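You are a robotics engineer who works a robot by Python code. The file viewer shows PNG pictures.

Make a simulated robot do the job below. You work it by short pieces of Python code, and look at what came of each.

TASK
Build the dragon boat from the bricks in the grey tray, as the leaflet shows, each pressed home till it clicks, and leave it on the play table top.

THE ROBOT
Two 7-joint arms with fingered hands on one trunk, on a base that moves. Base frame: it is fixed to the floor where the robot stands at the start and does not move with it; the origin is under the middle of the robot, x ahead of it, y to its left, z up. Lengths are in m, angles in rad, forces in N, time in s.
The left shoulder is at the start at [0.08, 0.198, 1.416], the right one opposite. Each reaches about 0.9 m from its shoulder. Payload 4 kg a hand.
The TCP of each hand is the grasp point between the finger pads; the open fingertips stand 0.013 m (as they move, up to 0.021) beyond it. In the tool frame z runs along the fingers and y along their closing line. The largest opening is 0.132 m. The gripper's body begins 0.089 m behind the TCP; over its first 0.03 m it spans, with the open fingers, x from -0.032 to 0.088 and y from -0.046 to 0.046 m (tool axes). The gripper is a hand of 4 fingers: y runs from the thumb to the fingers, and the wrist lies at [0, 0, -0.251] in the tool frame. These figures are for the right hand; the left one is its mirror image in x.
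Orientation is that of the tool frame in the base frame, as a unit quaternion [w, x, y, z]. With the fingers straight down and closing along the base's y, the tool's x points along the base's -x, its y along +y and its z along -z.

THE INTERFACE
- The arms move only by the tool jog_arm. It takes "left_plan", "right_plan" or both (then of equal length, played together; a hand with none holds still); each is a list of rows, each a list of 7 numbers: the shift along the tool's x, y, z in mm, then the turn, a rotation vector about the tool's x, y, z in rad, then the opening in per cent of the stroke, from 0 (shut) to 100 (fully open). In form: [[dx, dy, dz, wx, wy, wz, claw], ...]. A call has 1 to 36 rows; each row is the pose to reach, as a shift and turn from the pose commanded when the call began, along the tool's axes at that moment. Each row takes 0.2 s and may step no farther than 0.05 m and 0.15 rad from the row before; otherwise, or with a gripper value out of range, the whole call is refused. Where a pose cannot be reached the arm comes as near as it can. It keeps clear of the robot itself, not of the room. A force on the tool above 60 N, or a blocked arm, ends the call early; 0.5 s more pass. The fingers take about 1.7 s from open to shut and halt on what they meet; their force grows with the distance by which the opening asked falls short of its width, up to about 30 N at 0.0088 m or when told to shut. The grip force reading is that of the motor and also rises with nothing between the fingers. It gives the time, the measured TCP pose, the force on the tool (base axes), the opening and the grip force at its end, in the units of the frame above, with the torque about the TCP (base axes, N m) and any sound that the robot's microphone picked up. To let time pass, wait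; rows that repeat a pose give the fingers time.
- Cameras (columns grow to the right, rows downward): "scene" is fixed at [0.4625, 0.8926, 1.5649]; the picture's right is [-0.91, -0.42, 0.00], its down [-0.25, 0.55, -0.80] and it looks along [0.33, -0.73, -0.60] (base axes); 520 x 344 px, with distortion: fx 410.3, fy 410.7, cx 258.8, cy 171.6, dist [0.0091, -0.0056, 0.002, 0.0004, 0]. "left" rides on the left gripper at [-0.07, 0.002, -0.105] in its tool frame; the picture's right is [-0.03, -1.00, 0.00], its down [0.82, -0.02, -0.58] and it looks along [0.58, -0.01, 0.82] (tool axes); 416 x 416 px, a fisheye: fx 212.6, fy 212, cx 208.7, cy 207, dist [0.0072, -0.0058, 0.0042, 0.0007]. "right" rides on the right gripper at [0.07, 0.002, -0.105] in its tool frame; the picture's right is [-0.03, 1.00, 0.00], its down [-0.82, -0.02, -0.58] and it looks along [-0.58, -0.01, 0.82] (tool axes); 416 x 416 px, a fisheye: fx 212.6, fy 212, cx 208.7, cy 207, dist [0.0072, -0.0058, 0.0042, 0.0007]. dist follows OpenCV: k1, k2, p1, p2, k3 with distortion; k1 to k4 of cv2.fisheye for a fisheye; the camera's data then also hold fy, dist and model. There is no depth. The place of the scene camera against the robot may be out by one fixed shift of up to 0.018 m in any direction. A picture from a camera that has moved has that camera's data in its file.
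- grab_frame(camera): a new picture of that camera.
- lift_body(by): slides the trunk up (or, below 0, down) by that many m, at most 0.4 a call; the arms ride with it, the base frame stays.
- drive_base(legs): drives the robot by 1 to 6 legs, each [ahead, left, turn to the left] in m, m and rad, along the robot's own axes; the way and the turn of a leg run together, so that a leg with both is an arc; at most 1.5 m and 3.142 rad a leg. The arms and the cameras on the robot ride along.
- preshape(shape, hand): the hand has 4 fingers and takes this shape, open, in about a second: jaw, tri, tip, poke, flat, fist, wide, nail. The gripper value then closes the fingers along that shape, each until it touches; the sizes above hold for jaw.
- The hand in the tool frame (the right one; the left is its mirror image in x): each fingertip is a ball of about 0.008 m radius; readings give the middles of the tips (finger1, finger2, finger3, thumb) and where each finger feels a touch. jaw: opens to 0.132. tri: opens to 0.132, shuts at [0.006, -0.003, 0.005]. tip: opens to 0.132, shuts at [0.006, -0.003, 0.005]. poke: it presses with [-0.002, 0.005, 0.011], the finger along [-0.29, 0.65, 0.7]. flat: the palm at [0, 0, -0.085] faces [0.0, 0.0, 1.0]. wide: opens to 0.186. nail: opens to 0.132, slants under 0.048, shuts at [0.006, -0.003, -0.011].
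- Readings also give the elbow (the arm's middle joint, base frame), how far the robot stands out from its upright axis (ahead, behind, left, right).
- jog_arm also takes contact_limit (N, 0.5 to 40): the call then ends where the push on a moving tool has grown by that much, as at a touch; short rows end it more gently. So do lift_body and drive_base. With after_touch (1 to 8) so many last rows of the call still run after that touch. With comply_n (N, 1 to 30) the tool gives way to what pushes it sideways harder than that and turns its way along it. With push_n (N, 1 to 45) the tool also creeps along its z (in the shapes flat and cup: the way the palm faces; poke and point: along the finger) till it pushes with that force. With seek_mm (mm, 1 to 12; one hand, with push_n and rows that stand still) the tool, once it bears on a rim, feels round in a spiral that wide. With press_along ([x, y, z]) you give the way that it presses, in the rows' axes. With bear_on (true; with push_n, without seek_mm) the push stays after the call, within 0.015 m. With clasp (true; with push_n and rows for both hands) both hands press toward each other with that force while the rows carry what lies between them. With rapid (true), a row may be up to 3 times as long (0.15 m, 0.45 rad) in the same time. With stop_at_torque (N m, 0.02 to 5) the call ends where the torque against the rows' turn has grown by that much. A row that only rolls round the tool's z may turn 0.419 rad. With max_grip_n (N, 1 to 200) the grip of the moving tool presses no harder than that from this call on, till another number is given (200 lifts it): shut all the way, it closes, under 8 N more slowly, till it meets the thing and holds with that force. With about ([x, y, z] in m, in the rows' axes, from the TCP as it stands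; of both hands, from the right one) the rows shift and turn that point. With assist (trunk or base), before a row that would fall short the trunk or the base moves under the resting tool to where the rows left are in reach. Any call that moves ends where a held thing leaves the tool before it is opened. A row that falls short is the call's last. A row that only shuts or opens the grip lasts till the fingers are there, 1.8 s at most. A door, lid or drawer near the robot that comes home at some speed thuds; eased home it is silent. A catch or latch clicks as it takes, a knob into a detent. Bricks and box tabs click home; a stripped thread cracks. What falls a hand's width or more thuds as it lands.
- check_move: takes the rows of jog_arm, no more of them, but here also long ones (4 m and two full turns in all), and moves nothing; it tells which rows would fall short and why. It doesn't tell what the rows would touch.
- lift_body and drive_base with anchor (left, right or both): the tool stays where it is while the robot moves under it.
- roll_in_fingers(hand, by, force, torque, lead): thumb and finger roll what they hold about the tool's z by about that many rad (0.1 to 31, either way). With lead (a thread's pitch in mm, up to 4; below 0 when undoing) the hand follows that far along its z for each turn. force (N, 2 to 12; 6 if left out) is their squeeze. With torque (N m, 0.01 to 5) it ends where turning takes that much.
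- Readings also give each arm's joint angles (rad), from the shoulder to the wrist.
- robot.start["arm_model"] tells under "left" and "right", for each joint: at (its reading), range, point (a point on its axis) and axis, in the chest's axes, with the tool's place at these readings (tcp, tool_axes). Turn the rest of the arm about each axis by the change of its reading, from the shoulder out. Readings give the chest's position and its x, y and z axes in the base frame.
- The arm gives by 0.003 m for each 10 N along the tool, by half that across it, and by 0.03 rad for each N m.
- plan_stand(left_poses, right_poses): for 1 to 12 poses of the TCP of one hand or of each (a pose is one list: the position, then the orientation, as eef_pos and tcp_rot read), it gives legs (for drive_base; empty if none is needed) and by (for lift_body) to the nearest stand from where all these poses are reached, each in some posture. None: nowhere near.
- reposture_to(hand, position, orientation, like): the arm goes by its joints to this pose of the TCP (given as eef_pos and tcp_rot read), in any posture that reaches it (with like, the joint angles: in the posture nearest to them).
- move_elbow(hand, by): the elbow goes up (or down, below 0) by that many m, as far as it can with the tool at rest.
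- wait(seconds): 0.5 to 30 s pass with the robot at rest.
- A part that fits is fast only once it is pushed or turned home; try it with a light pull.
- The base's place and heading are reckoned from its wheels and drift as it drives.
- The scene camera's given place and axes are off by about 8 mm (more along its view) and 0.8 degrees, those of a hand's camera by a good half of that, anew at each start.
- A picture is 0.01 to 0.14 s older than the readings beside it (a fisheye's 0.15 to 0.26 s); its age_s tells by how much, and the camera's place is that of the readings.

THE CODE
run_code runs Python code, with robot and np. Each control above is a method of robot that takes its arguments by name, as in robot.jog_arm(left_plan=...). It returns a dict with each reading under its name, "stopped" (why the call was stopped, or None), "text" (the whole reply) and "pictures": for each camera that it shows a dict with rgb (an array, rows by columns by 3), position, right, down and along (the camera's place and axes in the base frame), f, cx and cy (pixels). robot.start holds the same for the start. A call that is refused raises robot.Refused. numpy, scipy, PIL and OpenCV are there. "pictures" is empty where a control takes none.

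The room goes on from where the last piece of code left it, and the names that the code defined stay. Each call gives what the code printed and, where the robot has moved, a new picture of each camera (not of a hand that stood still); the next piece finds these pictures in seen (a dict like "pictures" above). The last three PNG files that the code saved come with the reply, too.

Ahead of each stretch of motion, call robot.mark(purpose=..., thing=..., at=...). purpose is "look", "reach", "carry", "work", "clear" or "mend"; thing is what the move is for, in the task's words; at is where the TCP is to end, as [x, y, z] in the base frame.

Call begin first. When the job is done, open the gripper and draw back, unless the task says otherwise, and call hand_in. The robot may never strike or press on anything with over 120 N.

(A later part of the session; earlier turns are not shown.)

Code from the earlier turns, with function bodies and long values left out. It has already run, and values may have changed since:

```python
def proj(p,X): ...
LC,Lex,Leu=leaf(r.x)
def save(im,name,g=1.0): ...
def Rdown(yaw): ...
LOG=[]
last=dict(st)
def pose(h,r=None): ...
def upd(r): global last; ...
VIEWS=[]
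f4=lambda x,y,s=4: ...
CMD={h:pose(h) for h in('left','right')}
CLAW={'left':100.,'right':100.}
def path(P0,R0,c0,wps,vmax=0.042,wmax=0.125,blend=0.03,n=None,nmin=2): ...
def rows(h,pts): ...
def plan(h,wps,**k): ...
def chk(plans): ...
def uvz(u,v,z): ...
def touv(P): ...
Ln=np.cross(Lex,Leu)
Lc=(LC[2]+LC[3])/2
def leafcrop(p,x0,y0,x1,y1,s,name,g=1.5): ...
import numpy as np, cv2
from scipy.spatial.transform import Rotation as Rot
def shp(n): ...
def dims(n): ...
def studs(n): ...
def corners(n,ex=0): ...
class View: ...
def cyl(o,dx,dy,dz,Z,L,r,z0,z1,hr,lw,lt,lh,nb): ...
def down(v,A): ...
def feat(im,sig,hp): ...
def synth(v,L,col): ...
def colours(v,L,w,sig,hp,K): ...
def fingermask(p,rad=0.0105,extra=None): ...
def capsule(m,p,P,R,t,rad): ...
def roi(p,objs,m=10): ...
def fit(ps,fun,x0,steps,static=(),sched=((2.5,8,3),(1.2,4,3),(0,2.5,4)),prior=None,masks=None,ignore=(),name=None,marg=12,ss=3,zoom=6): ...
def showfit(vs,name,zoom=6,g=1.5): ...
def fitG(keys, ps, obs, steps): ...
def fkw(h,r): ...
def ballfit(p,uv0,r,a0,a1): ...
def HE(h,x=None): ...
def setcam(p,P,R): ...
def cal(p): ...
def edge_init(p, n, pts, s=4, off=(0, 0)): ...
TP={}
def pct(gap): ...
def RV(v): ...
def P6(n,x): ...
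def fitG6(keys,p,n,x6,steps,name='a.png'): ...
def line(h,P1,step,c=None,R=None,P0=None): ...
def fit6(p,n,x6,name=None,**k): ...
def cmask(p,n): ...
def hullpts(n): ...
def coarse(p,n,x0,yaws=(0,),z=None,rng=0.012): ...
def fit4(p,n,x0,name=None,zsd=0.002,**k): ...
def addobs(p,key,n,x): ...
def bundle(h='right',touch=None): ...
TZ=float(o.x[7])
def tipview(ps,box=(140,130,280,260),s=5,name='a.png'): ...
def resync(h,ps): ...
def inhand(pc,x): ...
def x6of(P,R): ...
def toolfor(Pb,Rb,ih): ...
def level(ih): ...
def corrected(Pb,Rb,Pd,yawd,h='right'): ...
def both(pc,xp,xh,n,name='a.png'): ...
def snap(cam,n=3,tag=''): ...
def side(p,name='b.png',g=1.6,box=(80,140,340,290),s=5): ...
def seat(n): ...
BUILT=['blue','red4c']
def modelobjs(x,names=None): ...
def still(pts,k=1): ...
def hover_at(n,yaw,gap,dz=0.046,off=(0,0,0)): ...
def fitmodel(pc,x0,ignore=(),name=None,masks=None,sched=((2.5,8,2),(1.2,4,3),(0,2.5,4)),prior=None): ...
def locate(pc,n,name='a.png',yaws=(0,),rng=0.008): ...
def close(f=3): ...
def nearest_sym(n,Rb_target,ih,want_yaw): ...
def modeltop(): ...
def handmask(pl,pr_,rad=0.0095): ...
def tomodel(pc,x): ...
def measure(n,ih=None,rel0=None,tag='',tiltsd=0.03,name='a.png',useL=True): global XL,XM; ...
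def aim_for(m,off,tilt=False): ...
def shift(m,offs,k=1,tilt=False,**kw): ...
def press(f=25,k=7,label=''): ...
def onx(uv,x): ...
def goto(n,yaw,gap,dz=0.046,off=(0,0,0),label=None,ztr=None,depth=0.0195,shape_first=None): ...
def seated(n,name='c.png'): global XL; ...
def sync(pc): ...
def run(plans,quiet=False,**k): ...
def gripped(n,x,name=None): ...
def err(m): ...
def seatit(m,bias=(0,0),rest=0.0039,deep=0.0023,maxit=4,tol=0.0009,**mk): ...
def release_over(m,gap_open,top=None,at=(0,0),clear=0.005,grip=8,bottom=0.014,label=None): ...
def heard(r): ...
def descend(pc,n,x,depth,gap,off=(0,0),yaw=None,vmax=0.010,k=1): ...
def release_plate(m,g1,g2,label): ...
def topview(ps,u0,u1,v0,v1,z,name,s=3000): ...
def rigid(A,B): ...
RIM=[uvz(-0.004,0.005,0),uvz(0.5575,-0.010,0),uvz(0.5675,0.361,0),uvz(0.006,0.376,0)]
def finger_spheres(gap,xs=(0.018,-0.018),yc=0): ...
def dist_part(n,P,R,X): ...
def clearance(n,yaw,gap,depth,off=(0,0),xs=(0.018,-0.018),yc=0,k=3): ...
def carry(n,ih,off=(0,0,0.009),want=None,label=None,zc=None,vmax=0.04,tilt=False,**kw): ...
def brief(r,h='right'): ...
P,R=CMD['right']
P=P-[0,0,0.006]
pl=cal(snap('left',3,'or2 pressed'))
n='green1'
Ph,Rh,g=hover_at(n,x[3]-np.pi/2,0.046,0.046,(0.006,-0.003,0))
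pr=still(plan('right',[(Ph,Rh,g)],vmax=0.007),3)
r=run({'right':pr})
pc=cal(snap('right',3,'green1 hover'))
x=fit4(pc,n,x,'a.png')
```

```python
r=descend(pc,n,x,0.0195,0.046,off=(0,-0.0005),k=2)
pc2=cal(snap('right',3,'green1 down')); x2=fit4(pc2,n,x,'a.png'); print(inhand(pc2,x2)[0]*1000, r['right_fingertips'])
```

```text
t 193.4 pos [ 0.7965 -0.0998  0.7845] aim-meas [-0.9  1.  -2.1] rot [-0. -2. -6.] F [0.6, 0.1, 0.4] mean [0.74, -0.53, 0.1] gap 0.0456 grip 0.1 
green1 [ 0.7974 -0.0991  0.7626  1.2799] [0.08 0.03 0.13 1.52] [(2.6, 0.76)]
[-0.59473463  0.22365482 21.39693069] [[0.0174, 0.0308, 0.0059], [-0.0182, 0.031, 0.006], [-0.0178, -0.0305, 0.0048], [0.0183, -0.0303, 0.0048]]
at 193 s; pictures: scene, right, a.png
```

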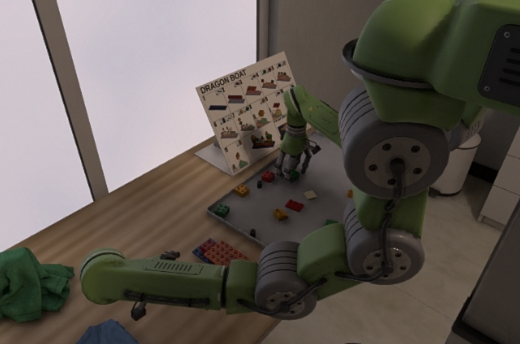

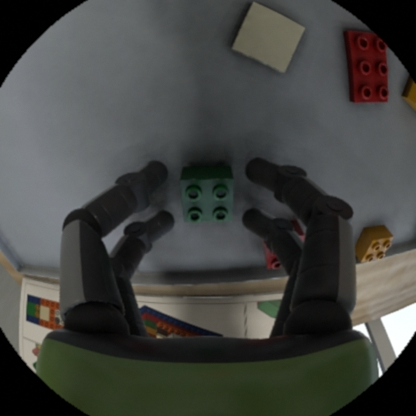

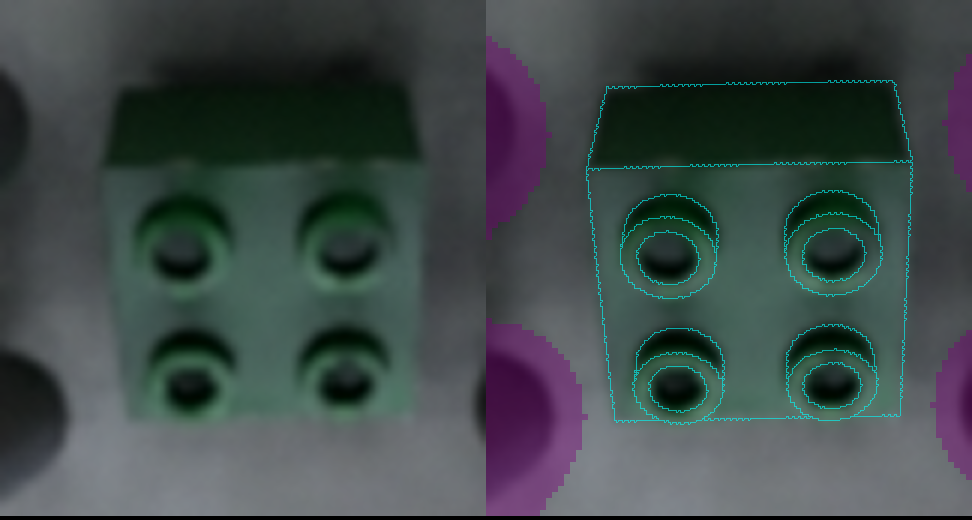

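```python
def close(f=3,d=(0,0,0)):
    P,R=CMD['right']; P=P+R@np.array(d); r=run({'right':[(P,R,0)]*2},max_grip_n=f); print('   tips',r['right_fingertips']); return r
r=close(3,(-0.0003,0,0.0015))
ih=gripped(n,x2,'a.png'); print(Rot.from_matrix(ih[1]).as_euler('xyz'))
```

```text
t 194.3 pos [ 0.7968 -0.0994  0.783 ] aim-meas [-0.9  0.5 -2.1] rot [-0. -2. -6.] F [-1.0, -0.1, 1.4] mean None gap 0.0264 grip 2.3 
   | right_touch: [[0.0143, 0.0171, 0.0044], [-0.0171, 0.0164, 0.0048], [-0.0165, -0.0166, 0.0064], [0.0156, -0.015, 0.0048]]
   tips [[0.0177, 0.0219, 0.0055], [-0.0178, 0.0221, 0.0047], [-0.0181, -0.0223, 0.0059], [0.0177, -0.0203, 0.005]]
green1 [ 0.7967 -0.0998  0.7633  1.267  -0.0171  0.0079] [0.1  0.07 0.12 1.72 2.86 2.67] [(2.51, 0.79)]
   in hand [ 0.1 -0.7 19.8]
[-3.14136125 -0.01822804  1.58702906]
at 194 s; pictures: scene, right, a.png
```

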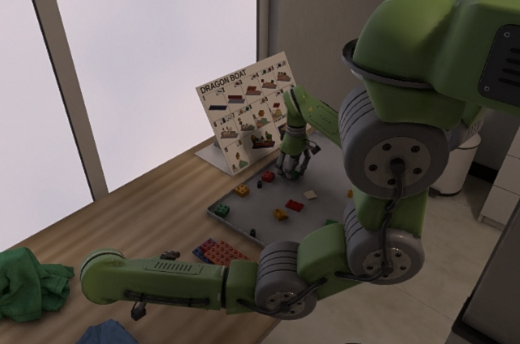

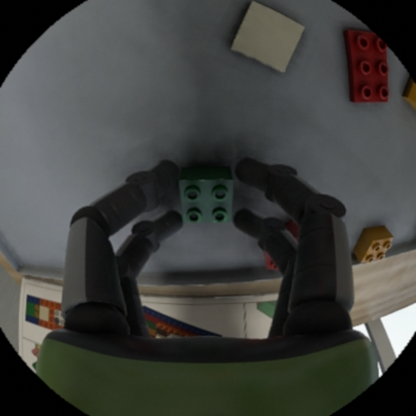

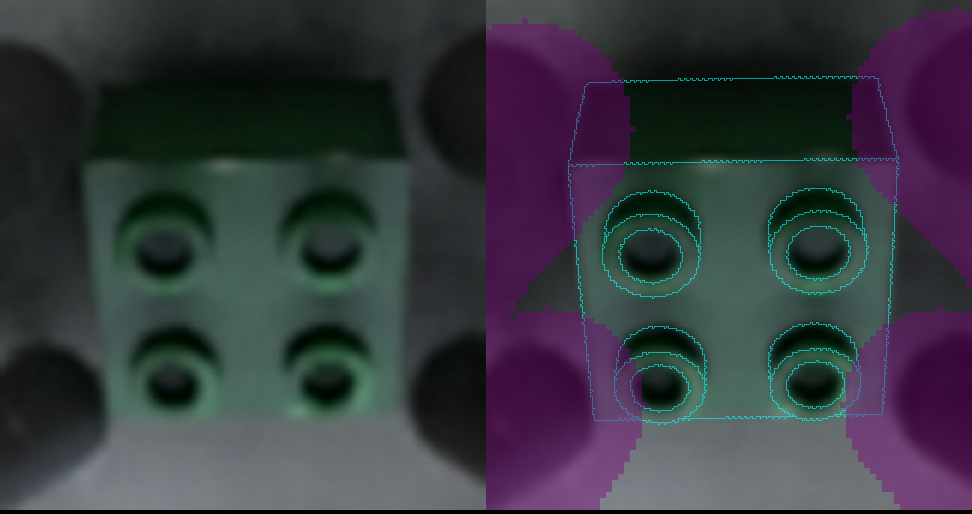

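```python
P0,R0=CMD['right']; d=R0@np.array([0.018,0,0]); g1=pct(0.042)
robot.mark(purpose='reach',thing='green 2x2 brick',at=list(map(float,P0+d)))
r=run({'right':[(P0,R0,pct(0.034)),(P0,R0,g1),(P0+d*0.15,R0,g1),(P0+d*0.65,R0,g1),(P0+d,R0,g1),(P0+d,R0,g1),(P0+d,R0,pct(0.036)),(P0+d,R0,pct(0.030)),(P0+d,R0,pct(0.022)),(P0+d,R0,pct(0.022))]},max_grip_n=3)
print(r['right_fingertips'])
ih=gripped(n,x2,'a.png'); print(Rot.from_matrix(ih[1]).as_euler('xyz'))
```

```text
t 202.6 pos [ 0.7798 -0.0937  0.7815] aim-meas [-1.1 -0.  -0.6] rot [-1. -4. -6.] F [-0.1, 0.0, 0.6] mean [0.0, -0.03, 0.04] gap 0.0281 grip 2.6 
   | right_touch: [-, [-0.0188, 0.0164, 0.0042], [-0.0183, -0.0159, 0.0052], -]
[[0.0178, 0.0206, 0.004], [-0.0178, 0.0221, 0.0047], [-0.0177, -0.0223, 0.0058], [0.017, -0.0204, 0.0058]]
green1 [ 7.9610e-01 -9.8200e-02  7.6470e-01  1.3185e+00 -9.0000e-04  2.9000e-03] [0.12 0.08 0.13 1.8  3.01 2.41] [(3.08, 0.8)]
   in hand [-16.4   0.4  17.5]
[ 3.14119221e+00 -1.52601824e-03  1.53694007e+00]
at 204 s; pictures: scene, right, a.png
```

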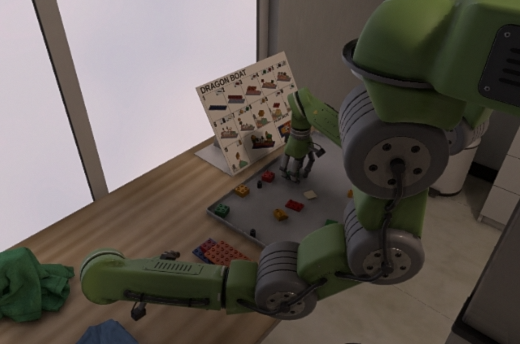

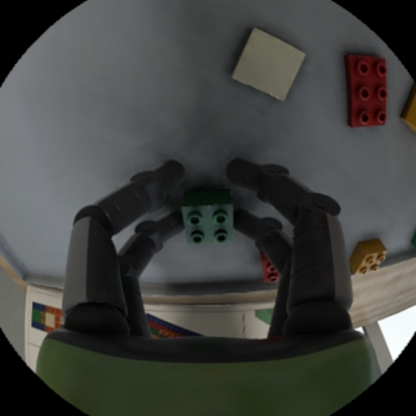

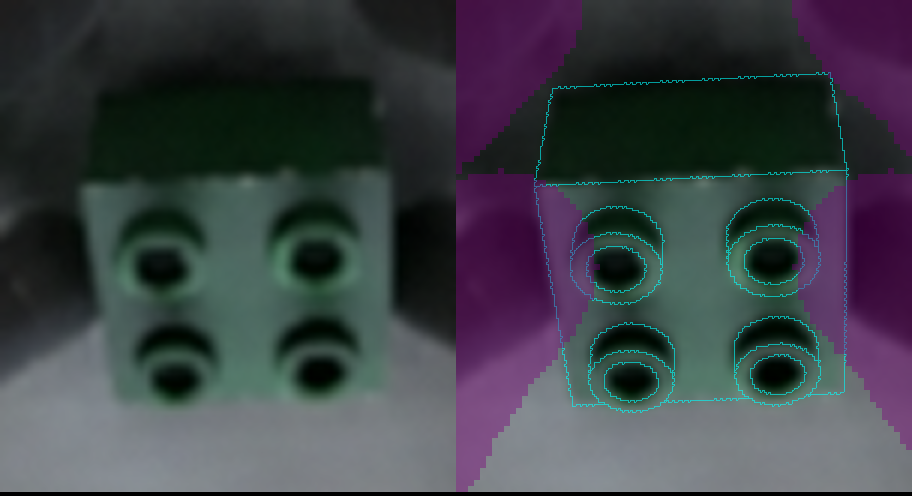

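```python
r,ih=carry(n,(ih[0]+np.array([-0.0005,0,0.001]),ih[1]),off=(0.004,0,0.011),label='green 2x2 brick')
m=measure(n,ih,tiltsd=0.06)
side(m['pl'])
```

```text
t 210.5 pos [0.6985 0.337  0.8171] aim-meas [-0.1 -1.3 -2.2] rot [ 0.  0. -3.] F [-0.4, 0.0, 0.4] mean [0.07, -0.1, -0.13] gap 0.028 grip 2.6 
   | right_touch: [-, [-0.0198, 0.016, 0.0045], [-0.0181, -0.0167, 0.0048], -]
model R [ 7.9560e-01  3.0800e-01  7.5970e-01  2.8779e+00 -4.6000e-03 -1.8000e-03] [(3.79, 0.85)] L-R mm [-0.3 -0.5 -1.4  1. ] [(3.77, 0.67)]
green1 off seat mm: right only [ 4.15 -1.63 13.16] [-8.  0.  9.]  both [ 4.79 -1.69 13.72] yaw,tilt mrad [-8. -1.  1.] sd [0.09 0.06 0.08 1.75 2.86 1.91] [(2.34, 0.84), (5.11, 0.39)]
   in hand [-17.1   0.4  18.3]
at 213 s; pictures: scene, right, a.png, b.png
```

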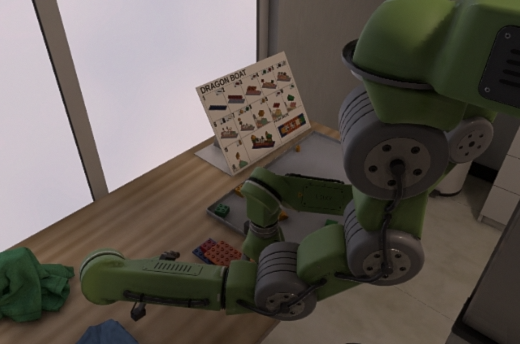

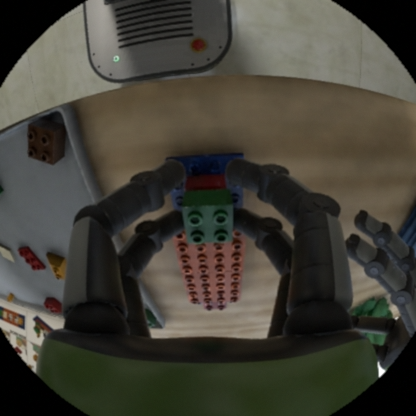

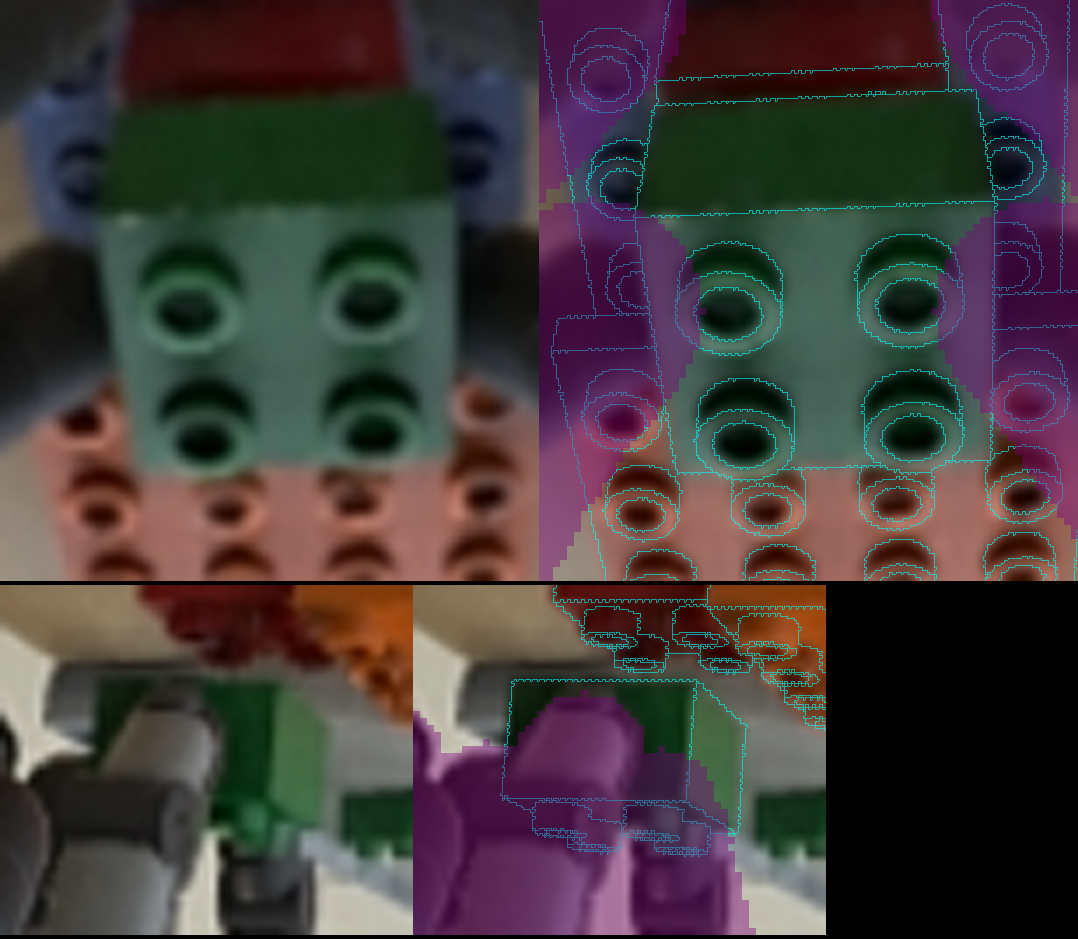

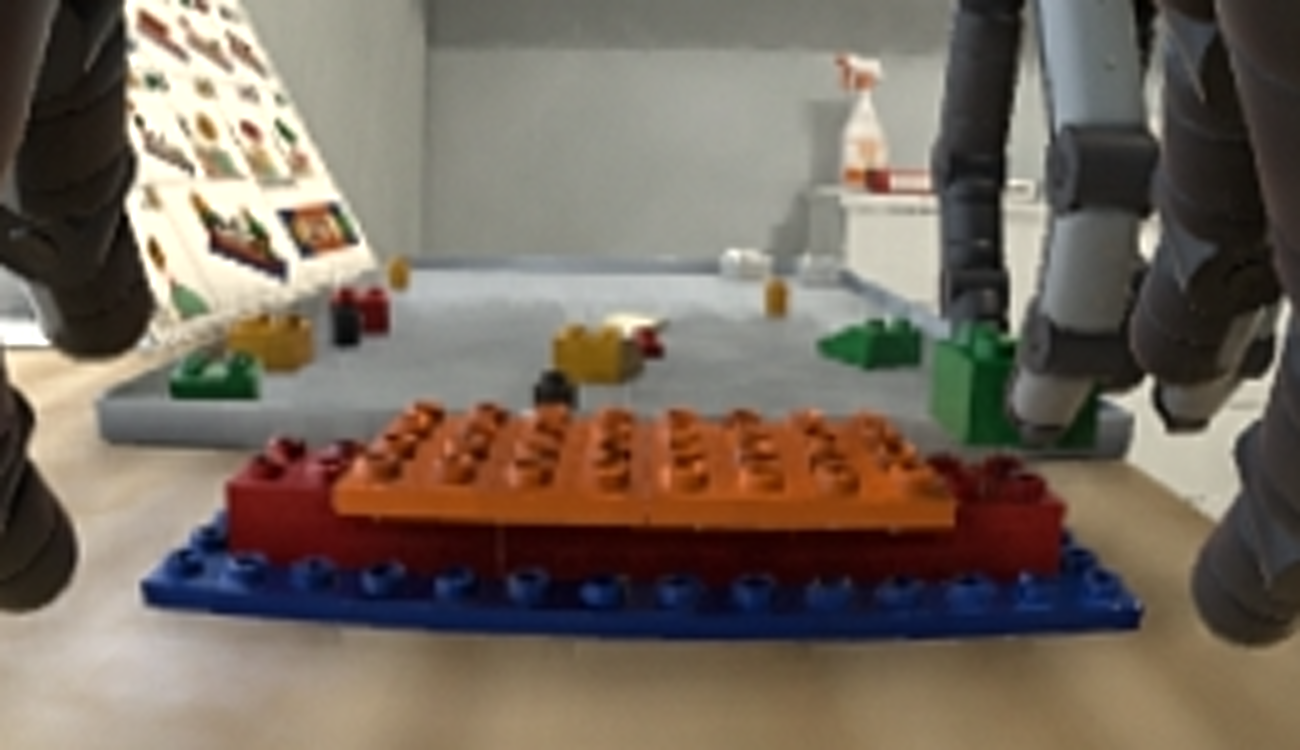

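```python
m,ok=seatit(m,bias=(0.0002,0),maxit=3,tiltsd=0.06)
print(ok,err(m))
side(m['pl'])
```

```text
t 216.4 pos [0.7011 0.3346 0.8074] aim-meas [ 0.5 -1.3 -0.9] rot [-0. -2. -3.] F [0.4, -0.8, 0.4] mean [0.22, -0.11, -0.01] gap 0.028 grip 3.1 
   | right_touch: [-, [-0.0195, 0.0164, 0.0043], [-0.0181, -0.0169, 0.0056], -]
model R [ 7.9590e-01  3.0880e-01  7.5920e-01  2.8773e+00 -5.5000e-03  3.0000e-04] [(3.78, 0.83)] L-R mm [-0.6 -1.3 -0.8 -0.5] [(3.44, 0.67)]
green1 off seat mm: right only [ 0.14 -0.    4.01] [4. 1. 9.]  both [ 0.83 -0.02  4.56] yaw,tilt mrad [ 3.  1. -0.] sd [0.09 0.07 0.09 1.92 2.99 2.12] [(2.45, 0.85), (4.18, 0.63)]
   in hand [-17.1   0.3  18.4]
t 222.1 pos [0.7018 0.3319 0.8071] aim-meas [ 0.3  1.3 -2.8] rot [ 0.  0. -6.] F [-1.4, 0.7, 0.1] mean [-0.14, 0.87, 0.63] gap 0.028 grip 3.2 
   | right_touch: [-, [-0.0193, 0.0158, 0.0045], [-0.0177, -0.0152, 0.0048], -]
model R [ 7.9580e-01  3.0790e-01  7.5960e-01  2.8824e+00 -2.9000e-03 -2.0000e-03] [(3.8, 0.84)] L-R mm [-0.5 -0.8 -1.3 -1.1] [(3.66, 0.67)]
green1 off seat mm: right only [-0.39 -0.01  3.34] [ -1.  -2. -18.]  both [-0.   -0.15  3.64] yaw,tilt mrad [  2.  -8. -23.] sd [0.07 0.06 0.08 1.68 2.9  1.86] [(2.32, 0.84), (4.34, 0.72)]
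   in hand [-16.8   0.6  18.1]
=> on its studs
True (array([-3.58155445e-06, -1.51588764e-04,  3.63938036e-03]), np.float64(3.9142152195180286e-05))
at 225 s; pictures: scene, right, b.png
```

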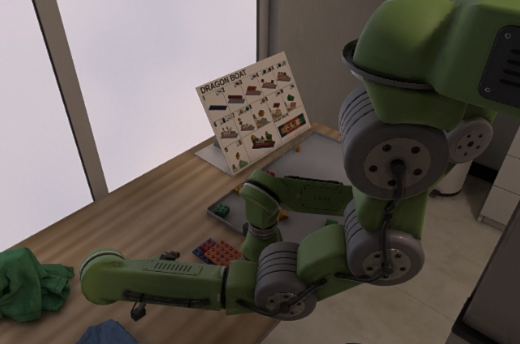

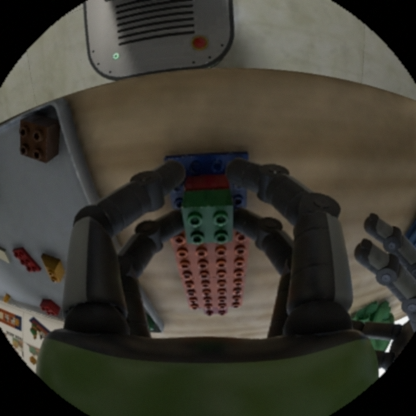

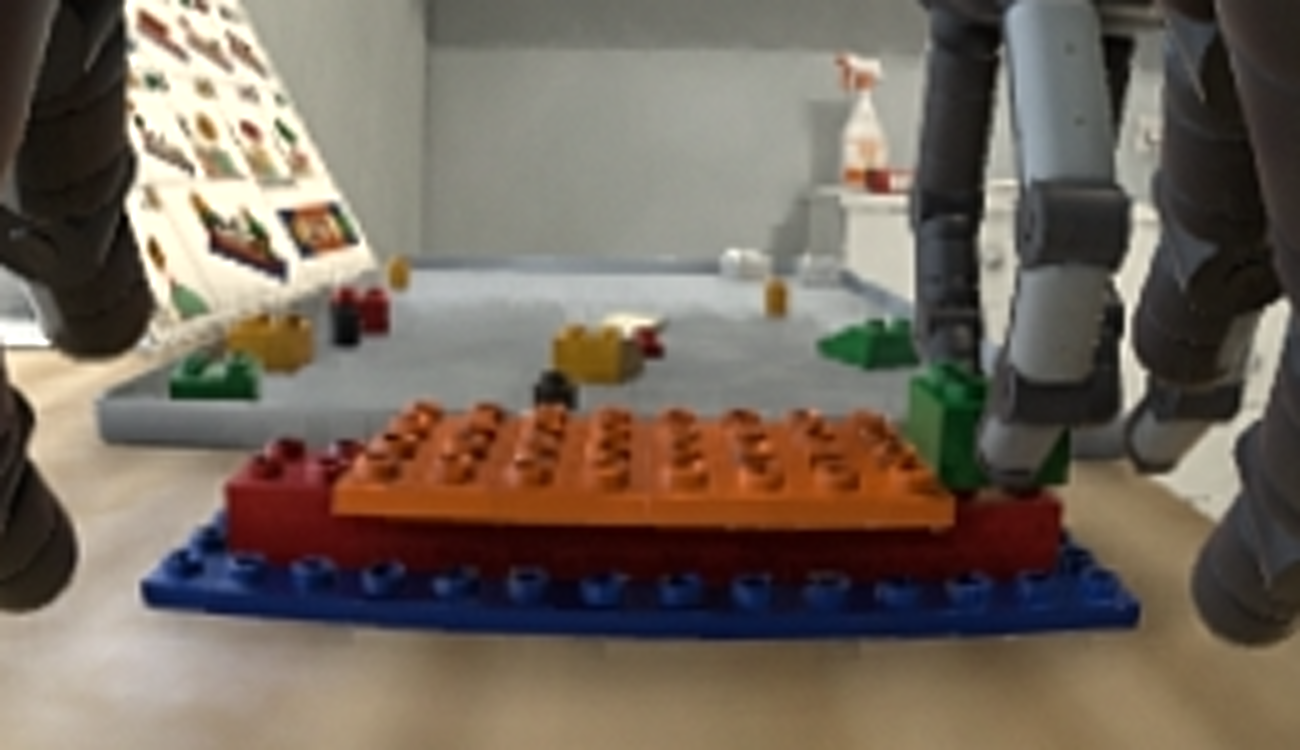

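```python
r=release_over(m,0.044,at=(-0.018,0),bottom=0.0152,clear=0.004,label='green 2x2 brick')
m2=measure(n,rel0=m['rel'],tiltsd=0.06)
side(m2['pl'])
```

```text
t 227.9 pos [0.702  0.3332 0.8292] aim-meas [-0.9  0.9 -0.2] rot [ 2. -2. -0.] F [0.2, 0.5, 0.3] mean None gap 0.0093 grip 0.0 
model R [ 7.9570e-01  3.0710e-01  7.6000e-01  2.8826e+00 -2.6000e-03 -0.0000e+00] [(3.54, 0.85)] L-R mm [-0.3 -0.3 -1.7 -0.7] [(3.68, 0.68)]
green1 off seat mm: right only [-0.4  -0.45  2.96] [  2. -20. -19.]  both [ 0.25 -0.61  3.65] yaw,tilt mrad [  7. -24. -26.] sd [0.11 0.13 0.08 3.79 5.58 4.19] [(2.46, 0.69), (3.77, 0.39)]
   in hand [-17.2   0.4  39.7]
at 228 s; pictures: scene, right, a.png, b.png
```

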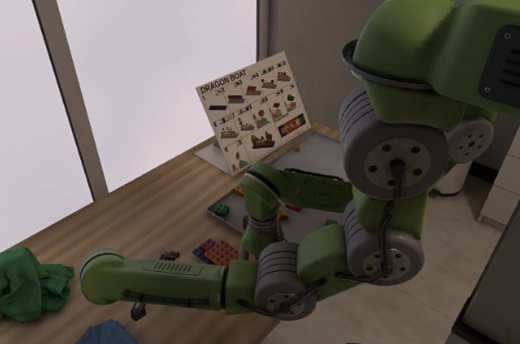

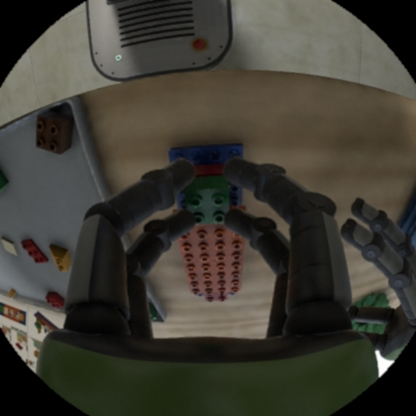

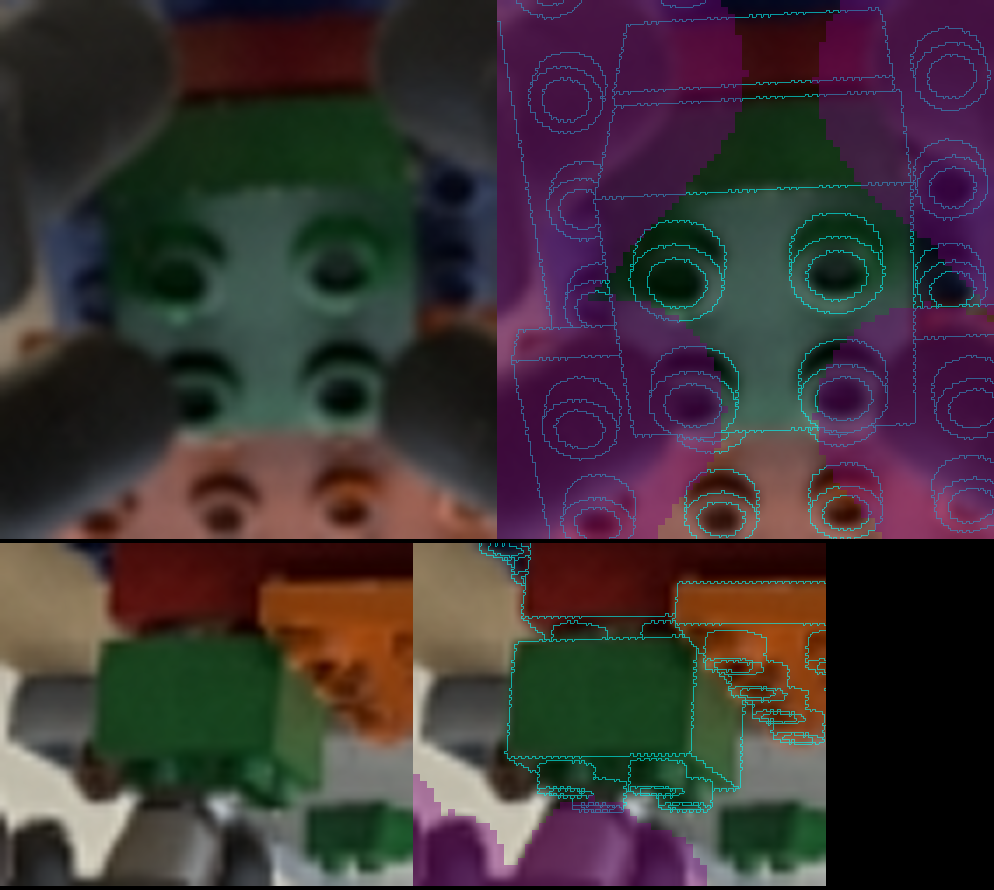

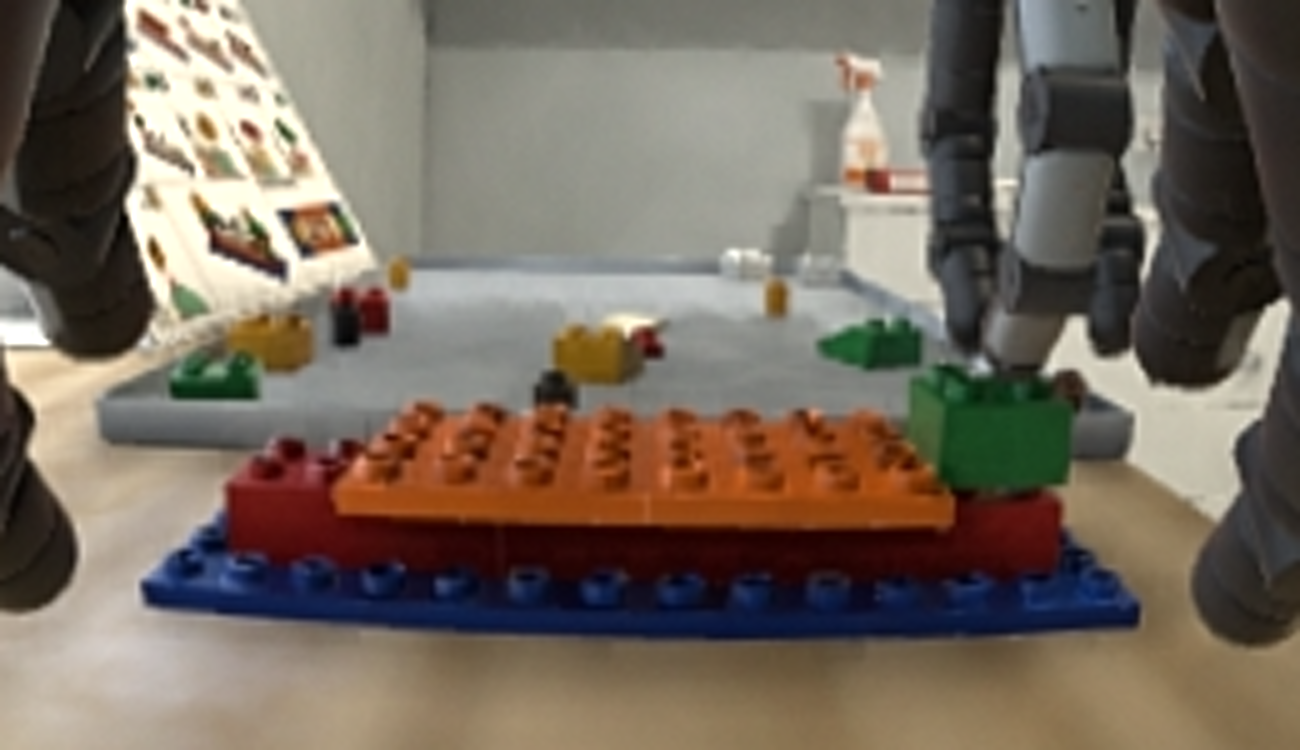

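```python
r=press(22,6,'green 2x2 brick'); print(r['right_fingertips'])
pl=cal(snap('left',3,'green1 pressed')); side(pl)
```

```text
t 229.6 pos [0.7042 0.3378 0.8197] aim-meas [-3.1 -3.7  9.3] rot [-8. 15. -0.] F [-2.6, 3.9, 21.7] mean [-0.91, 3.23, 11.61] gap 0.0003 grip 7.9 
   | heard: click
[[0.0174, 0.0074, 0.0056], [-0.0182, 0.0049, 0.0024], [-0.0183, -0.005, 0.0059], [0.0191, -0.0044, 0.0051]]
at 230 s; pictures: scene, right, b.png
```

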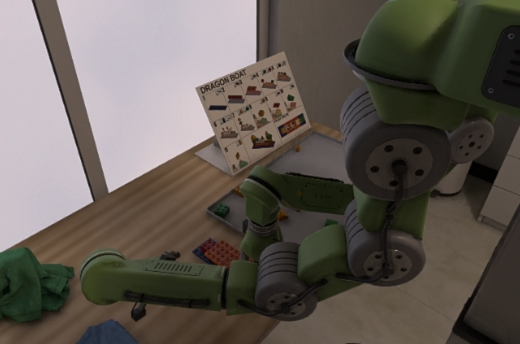

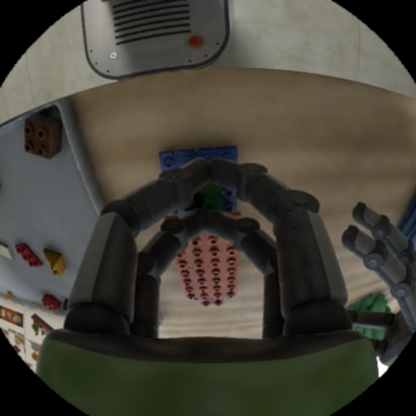

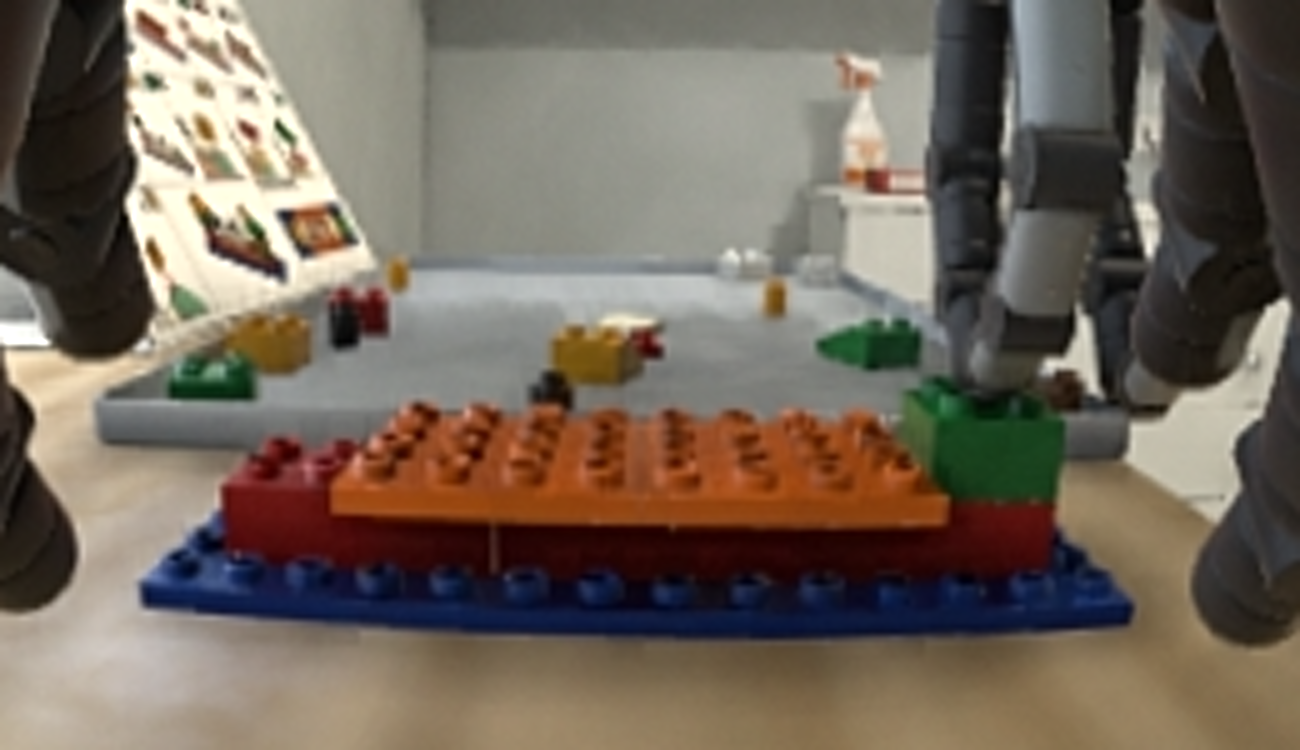

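```python
BUILT.append('green1')
vh=[cal(v) for v in VIEWS if v['tag']=='green1 high'][-1]; vv=[cal(v) for v in VIEWS if v['tag']=='green1 hover'][-1]
for nn in ['red2','tile','redp','yslope','green2']:
    try:
        xx=locate(vh,nn,name='a.png' if nn=='red2' else None); print('   was',np.round(TP[nn],4)); 
        if nn!='green2': TP[nn]=xx
    except Exception as e: print(nn,e)
xx=locate(vv,'yel2',name='b.png'); print(TP['yel2'])
try:
    xx=locate(vh,'bk1',name='c.png'); print(TP['bk1'])
except Exception as e: print(e)
print(np.round(RIM,4))
for k in range(4):
    yw=TP['red2'][3]-np.pi+k*np.pi/2
    print(round(yw,2),[clearance('red2',yw,g_,0.0195,off=(0.018,0)) for g_ in (0.042,0.038)])
```

```text
red2 [ 0.8608 -0.056   0.7649  1.5146] [0.13 0.04 0.17 2.68] [(2.86, 0.82)]
   was [ 0.8635 -0.0571  0.7628  1.5072]
tile [ 0.7129 -0.0367  0.7623  0.9001] [0.02 0.03 0.12 1.19] [(1.12, 0.91)]
   was [ 0.7123 -0.0378  0.7628  0.8878]
redp [ 0.738   0.0285  0.763  -0.0789] [0.04 0.11 0.2  1.63] [(2.6, 0.78)]
   was [ 0.7405  0.0296  0.7628 -0.0805]
yslope [ 0.7568  0.0866  0.7628 -2.1704] [0.05 0.15 0.17 3.16] [(2.38, 0.83)]
   was [ 0.7559  0.0861  0.7628 -2.1706]
green2 [0.9119 0.1459 0.7651 0.0236] [0.16 0.19 0.16 7.39] [(3.44, 0.66)]
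   was [ 0.9155  0.1446  0.7628 -0.002 ]
yel2 [ 0.8985  0.0386  0.7666 -0.219 ] [ 0.4   0.34  0.39 14.54] [(7.35, 0.33)]
[ 0.90367192  0.03889547  0.76282143 -0.272     ]
bk1 [ 0.8704 -0.0061  0.762  -0.    ] [0.33 0.15 0.49 0.1 ] [(2.95, 0.69)]
[ 0.87429311 -0.00760167  0.76282143  0.        ]
[[ 0.4637 -0.2952  0.    ]
 [ 0.6004  0.2507  0.    ]
 [ 0.9605  0.1606  0.    ]
 [ 0.8238 -0.3852  0.    ]]
-1.63 [[('rim2', -2.3), ('bk1', 35.7), ('yel2', 68.5)], [('rim2', -1.2), ('bk1', 35.1), ('yel2', 68.6)]]
-0.06 [[('rim2', -5.3), ('bk1', -1.1), ('yel2', 26.9)], [('rim2', -5.0), ('bk1', -0.6), ('yel2', 28.6)]]
1.51 [[('rim2', 2.5), ('bk1', 5.8), ('yel2', 33.3)], [('rim2', 3.6), ('bk1', 4.2), ('yel2', 33.5)]]
3.09 [[('bk1', -1.1), ('rim2', 28.0), ('yel2', 35.4)], [('bk1', -0.6), ('rim2', 28.3), ('yel2', 37.0)]]
at 230 s; pictures: a.png, b.png, c.png
```

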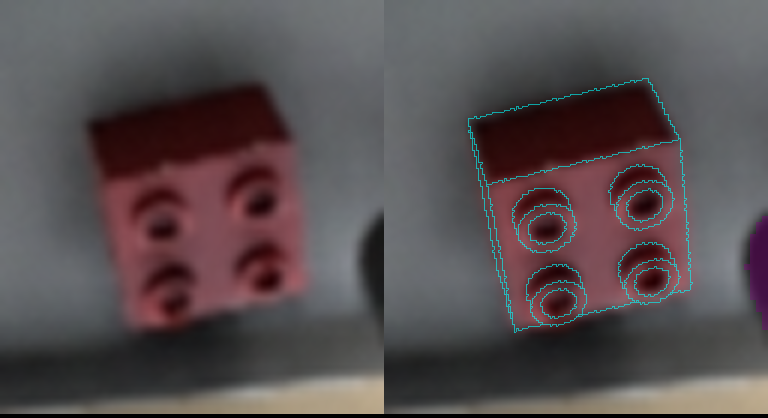

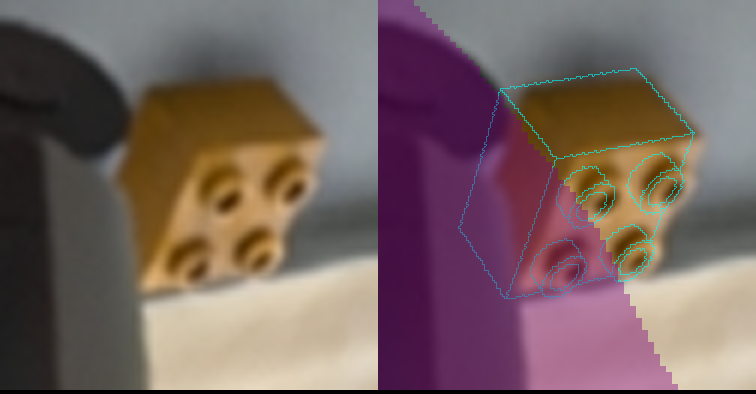

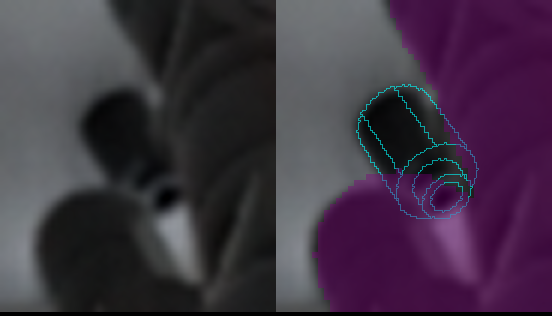

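```python
TP['bk1']=np.array([0.8704,-0.0061,TZ,0.])
def rimview(p,name='a.png',s=3,box=(0,0,416,416),extra=None):
    im=np.clip(cv2.resize(p['rgb'][box[1]:box[3],box[0]:box[2]],None,fx=s,fy=s,interpolation=cv2.INTER_CUBIC)*1.5,0,255).astype(np.uint8).copy()
    for i in range(4):
        a,b=RIM[i],RIM[(i+1)%4]
        for zz,col in((TZ,(255,0,0)),(TZ+0.015,(0,255,255))):
            for t in np.linspace(0,1,90):
                X=a+(b-a)*t; X=np.r_[X[:2],zz]
                if (X-p['position'])@p['along']<0.01: continue
                uv=proj(p,X); cv2.circle(im,(int((uv[0]-box[0]+.5)*s),int((uv[1]-box[1]+.5)*s)),1,col,-1)
    if extra is not None:
        for X in extra:
            uv=proj(p,X); cv2.circle(im,(int((uv[0]-box[0]+.5)*s),int((uv[1]-box[1]+.5)*s)),2,(255,255,0),-1)
    save(im,name)
print(LC,Lex,Leu,touv(LC))
rimview(vh,box=(0,130,416,330),s=4)
Ln_=np.cross(Lex,Leu); print(Ln_)
yw=TP['red2'][3]; R=Rdown(yw); P=np.r_[TP['red2'][:2],TZ]-R@np.array([0.018,0,0.02])
C_,rad=finger_spheres(0.042); body=np.array([[x_,y_,z_] for x_ in(-.035,.088) for y_ in(-.05,.05) for z_ in(-.089,-.2)]+[[x_,y_,-0.06] for x_ in(-.03,.03) for y_ in(-.065,.065)])
for X in (C_@R.T+P,body@R.T+P): print(np.abs((X-LC)@Ln_).min(), np.sign((X-LC)@Ln_).sum())
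print(clearance('red2',yw,0.040,0.0205,off=(0.018,0)))
```

```text
Traceback (most recent call last):
  File "code119", line 15, in <module>
    print(LC,Lex,Leu,touv(LC))
                     ~~~~^^^^
  File "code8", line 60, in touv
    def touv(P): return np.array([(P-O)@eu,(P-O)@ev,P[2]])
                        ~~~~~~~~^^^^^^^^^^^^^^^^^^^^^^^^^^
ValueError: setting an array element with a sequence. The requested array has an inhomogeneous shape after 1 dimensions. The detected shape was (3,) + inhomogeneous part.
at 230 s; pictures: none, as the robot has not moved
```

```python
print(LC,Lex,Leu,Ln,Lc)
rimview(vh,box=(0,130,416,330),s=4)
```

```text
[[ 1.11841855 -0.07210919  1.01946578]
 [ 0.98689959 -0.46572655  1.01946578]
 [ 0.84729153 -0.41907946  0.758     ]
 [ 0.9788105  -0.0254621   0.758     ]] [-0.31690685 -0.94845667  0.        ] [ 0.46528079 -0.15546379  0.87140392] [-0.82648886  0.27615388  0.49056621] [ 0.91305102 -0.22227078  0.758     ]
at 230 s; pictures: a.png
```

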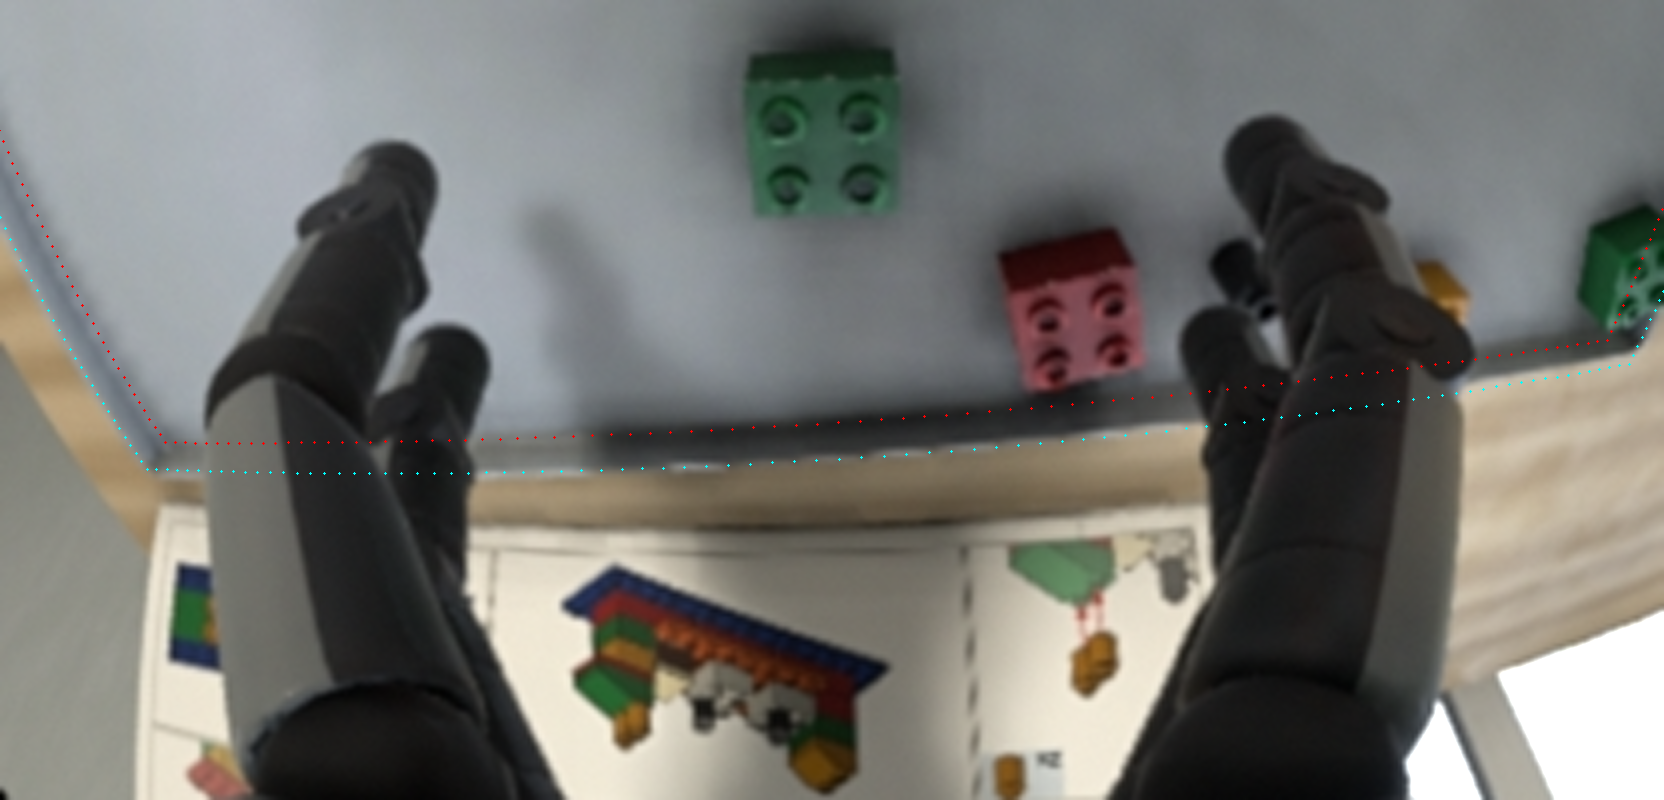

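```python
n='red2'; yw=TP[n][3]
print(clearance(n,yw,0.040,0.0205,off=(0.018,0)))
pc=goto(n,yw,0.040,off=(0.018,0,0),label='red 2x2 brick')
seated('green1')
x=locate(pc,n); print(inhand(pc,x)[0]*1000, last['right_fingertips'])
rimview(pc,'b.png')
```

```text
[('rim2', 3.8), ('bk1', 9.0), ('yel2', 33.6)]
t 234.1 pos [ 0.8629 -0.0384  0.8086] aim-meas [-1.1  0.4  0.2] rot [ 3. -0.  0.] F [1.2, 0.1, 0.2] mean [-0.02, -0.3, -0.45] gap 0.0398 grip 0.0 
green1 side check: along 0.27 mm, up -0.16 mm, pitch 4 mrad [(3.53, 0.41)] [(3.76, 0.65)] model moved [ 0.1 -1.4 -0.3  7.6]
red2 [ 0.8632 -0.056   0.7623  1.5137] [0.03 0.07 0.16 2.09] [(2.0, 0.73)]
[19.06176409 -0.26487484 46.263599  ] [[0.0183, 0.0278, 0.0046], [-0.0182, 0.0289, 0.0051], [-0.018, -0.0271, 0.0053], [0.017, -0.0273, 0.0049]]
at 234 s; pictures: scene, right, c.png, a.png, b.png
```

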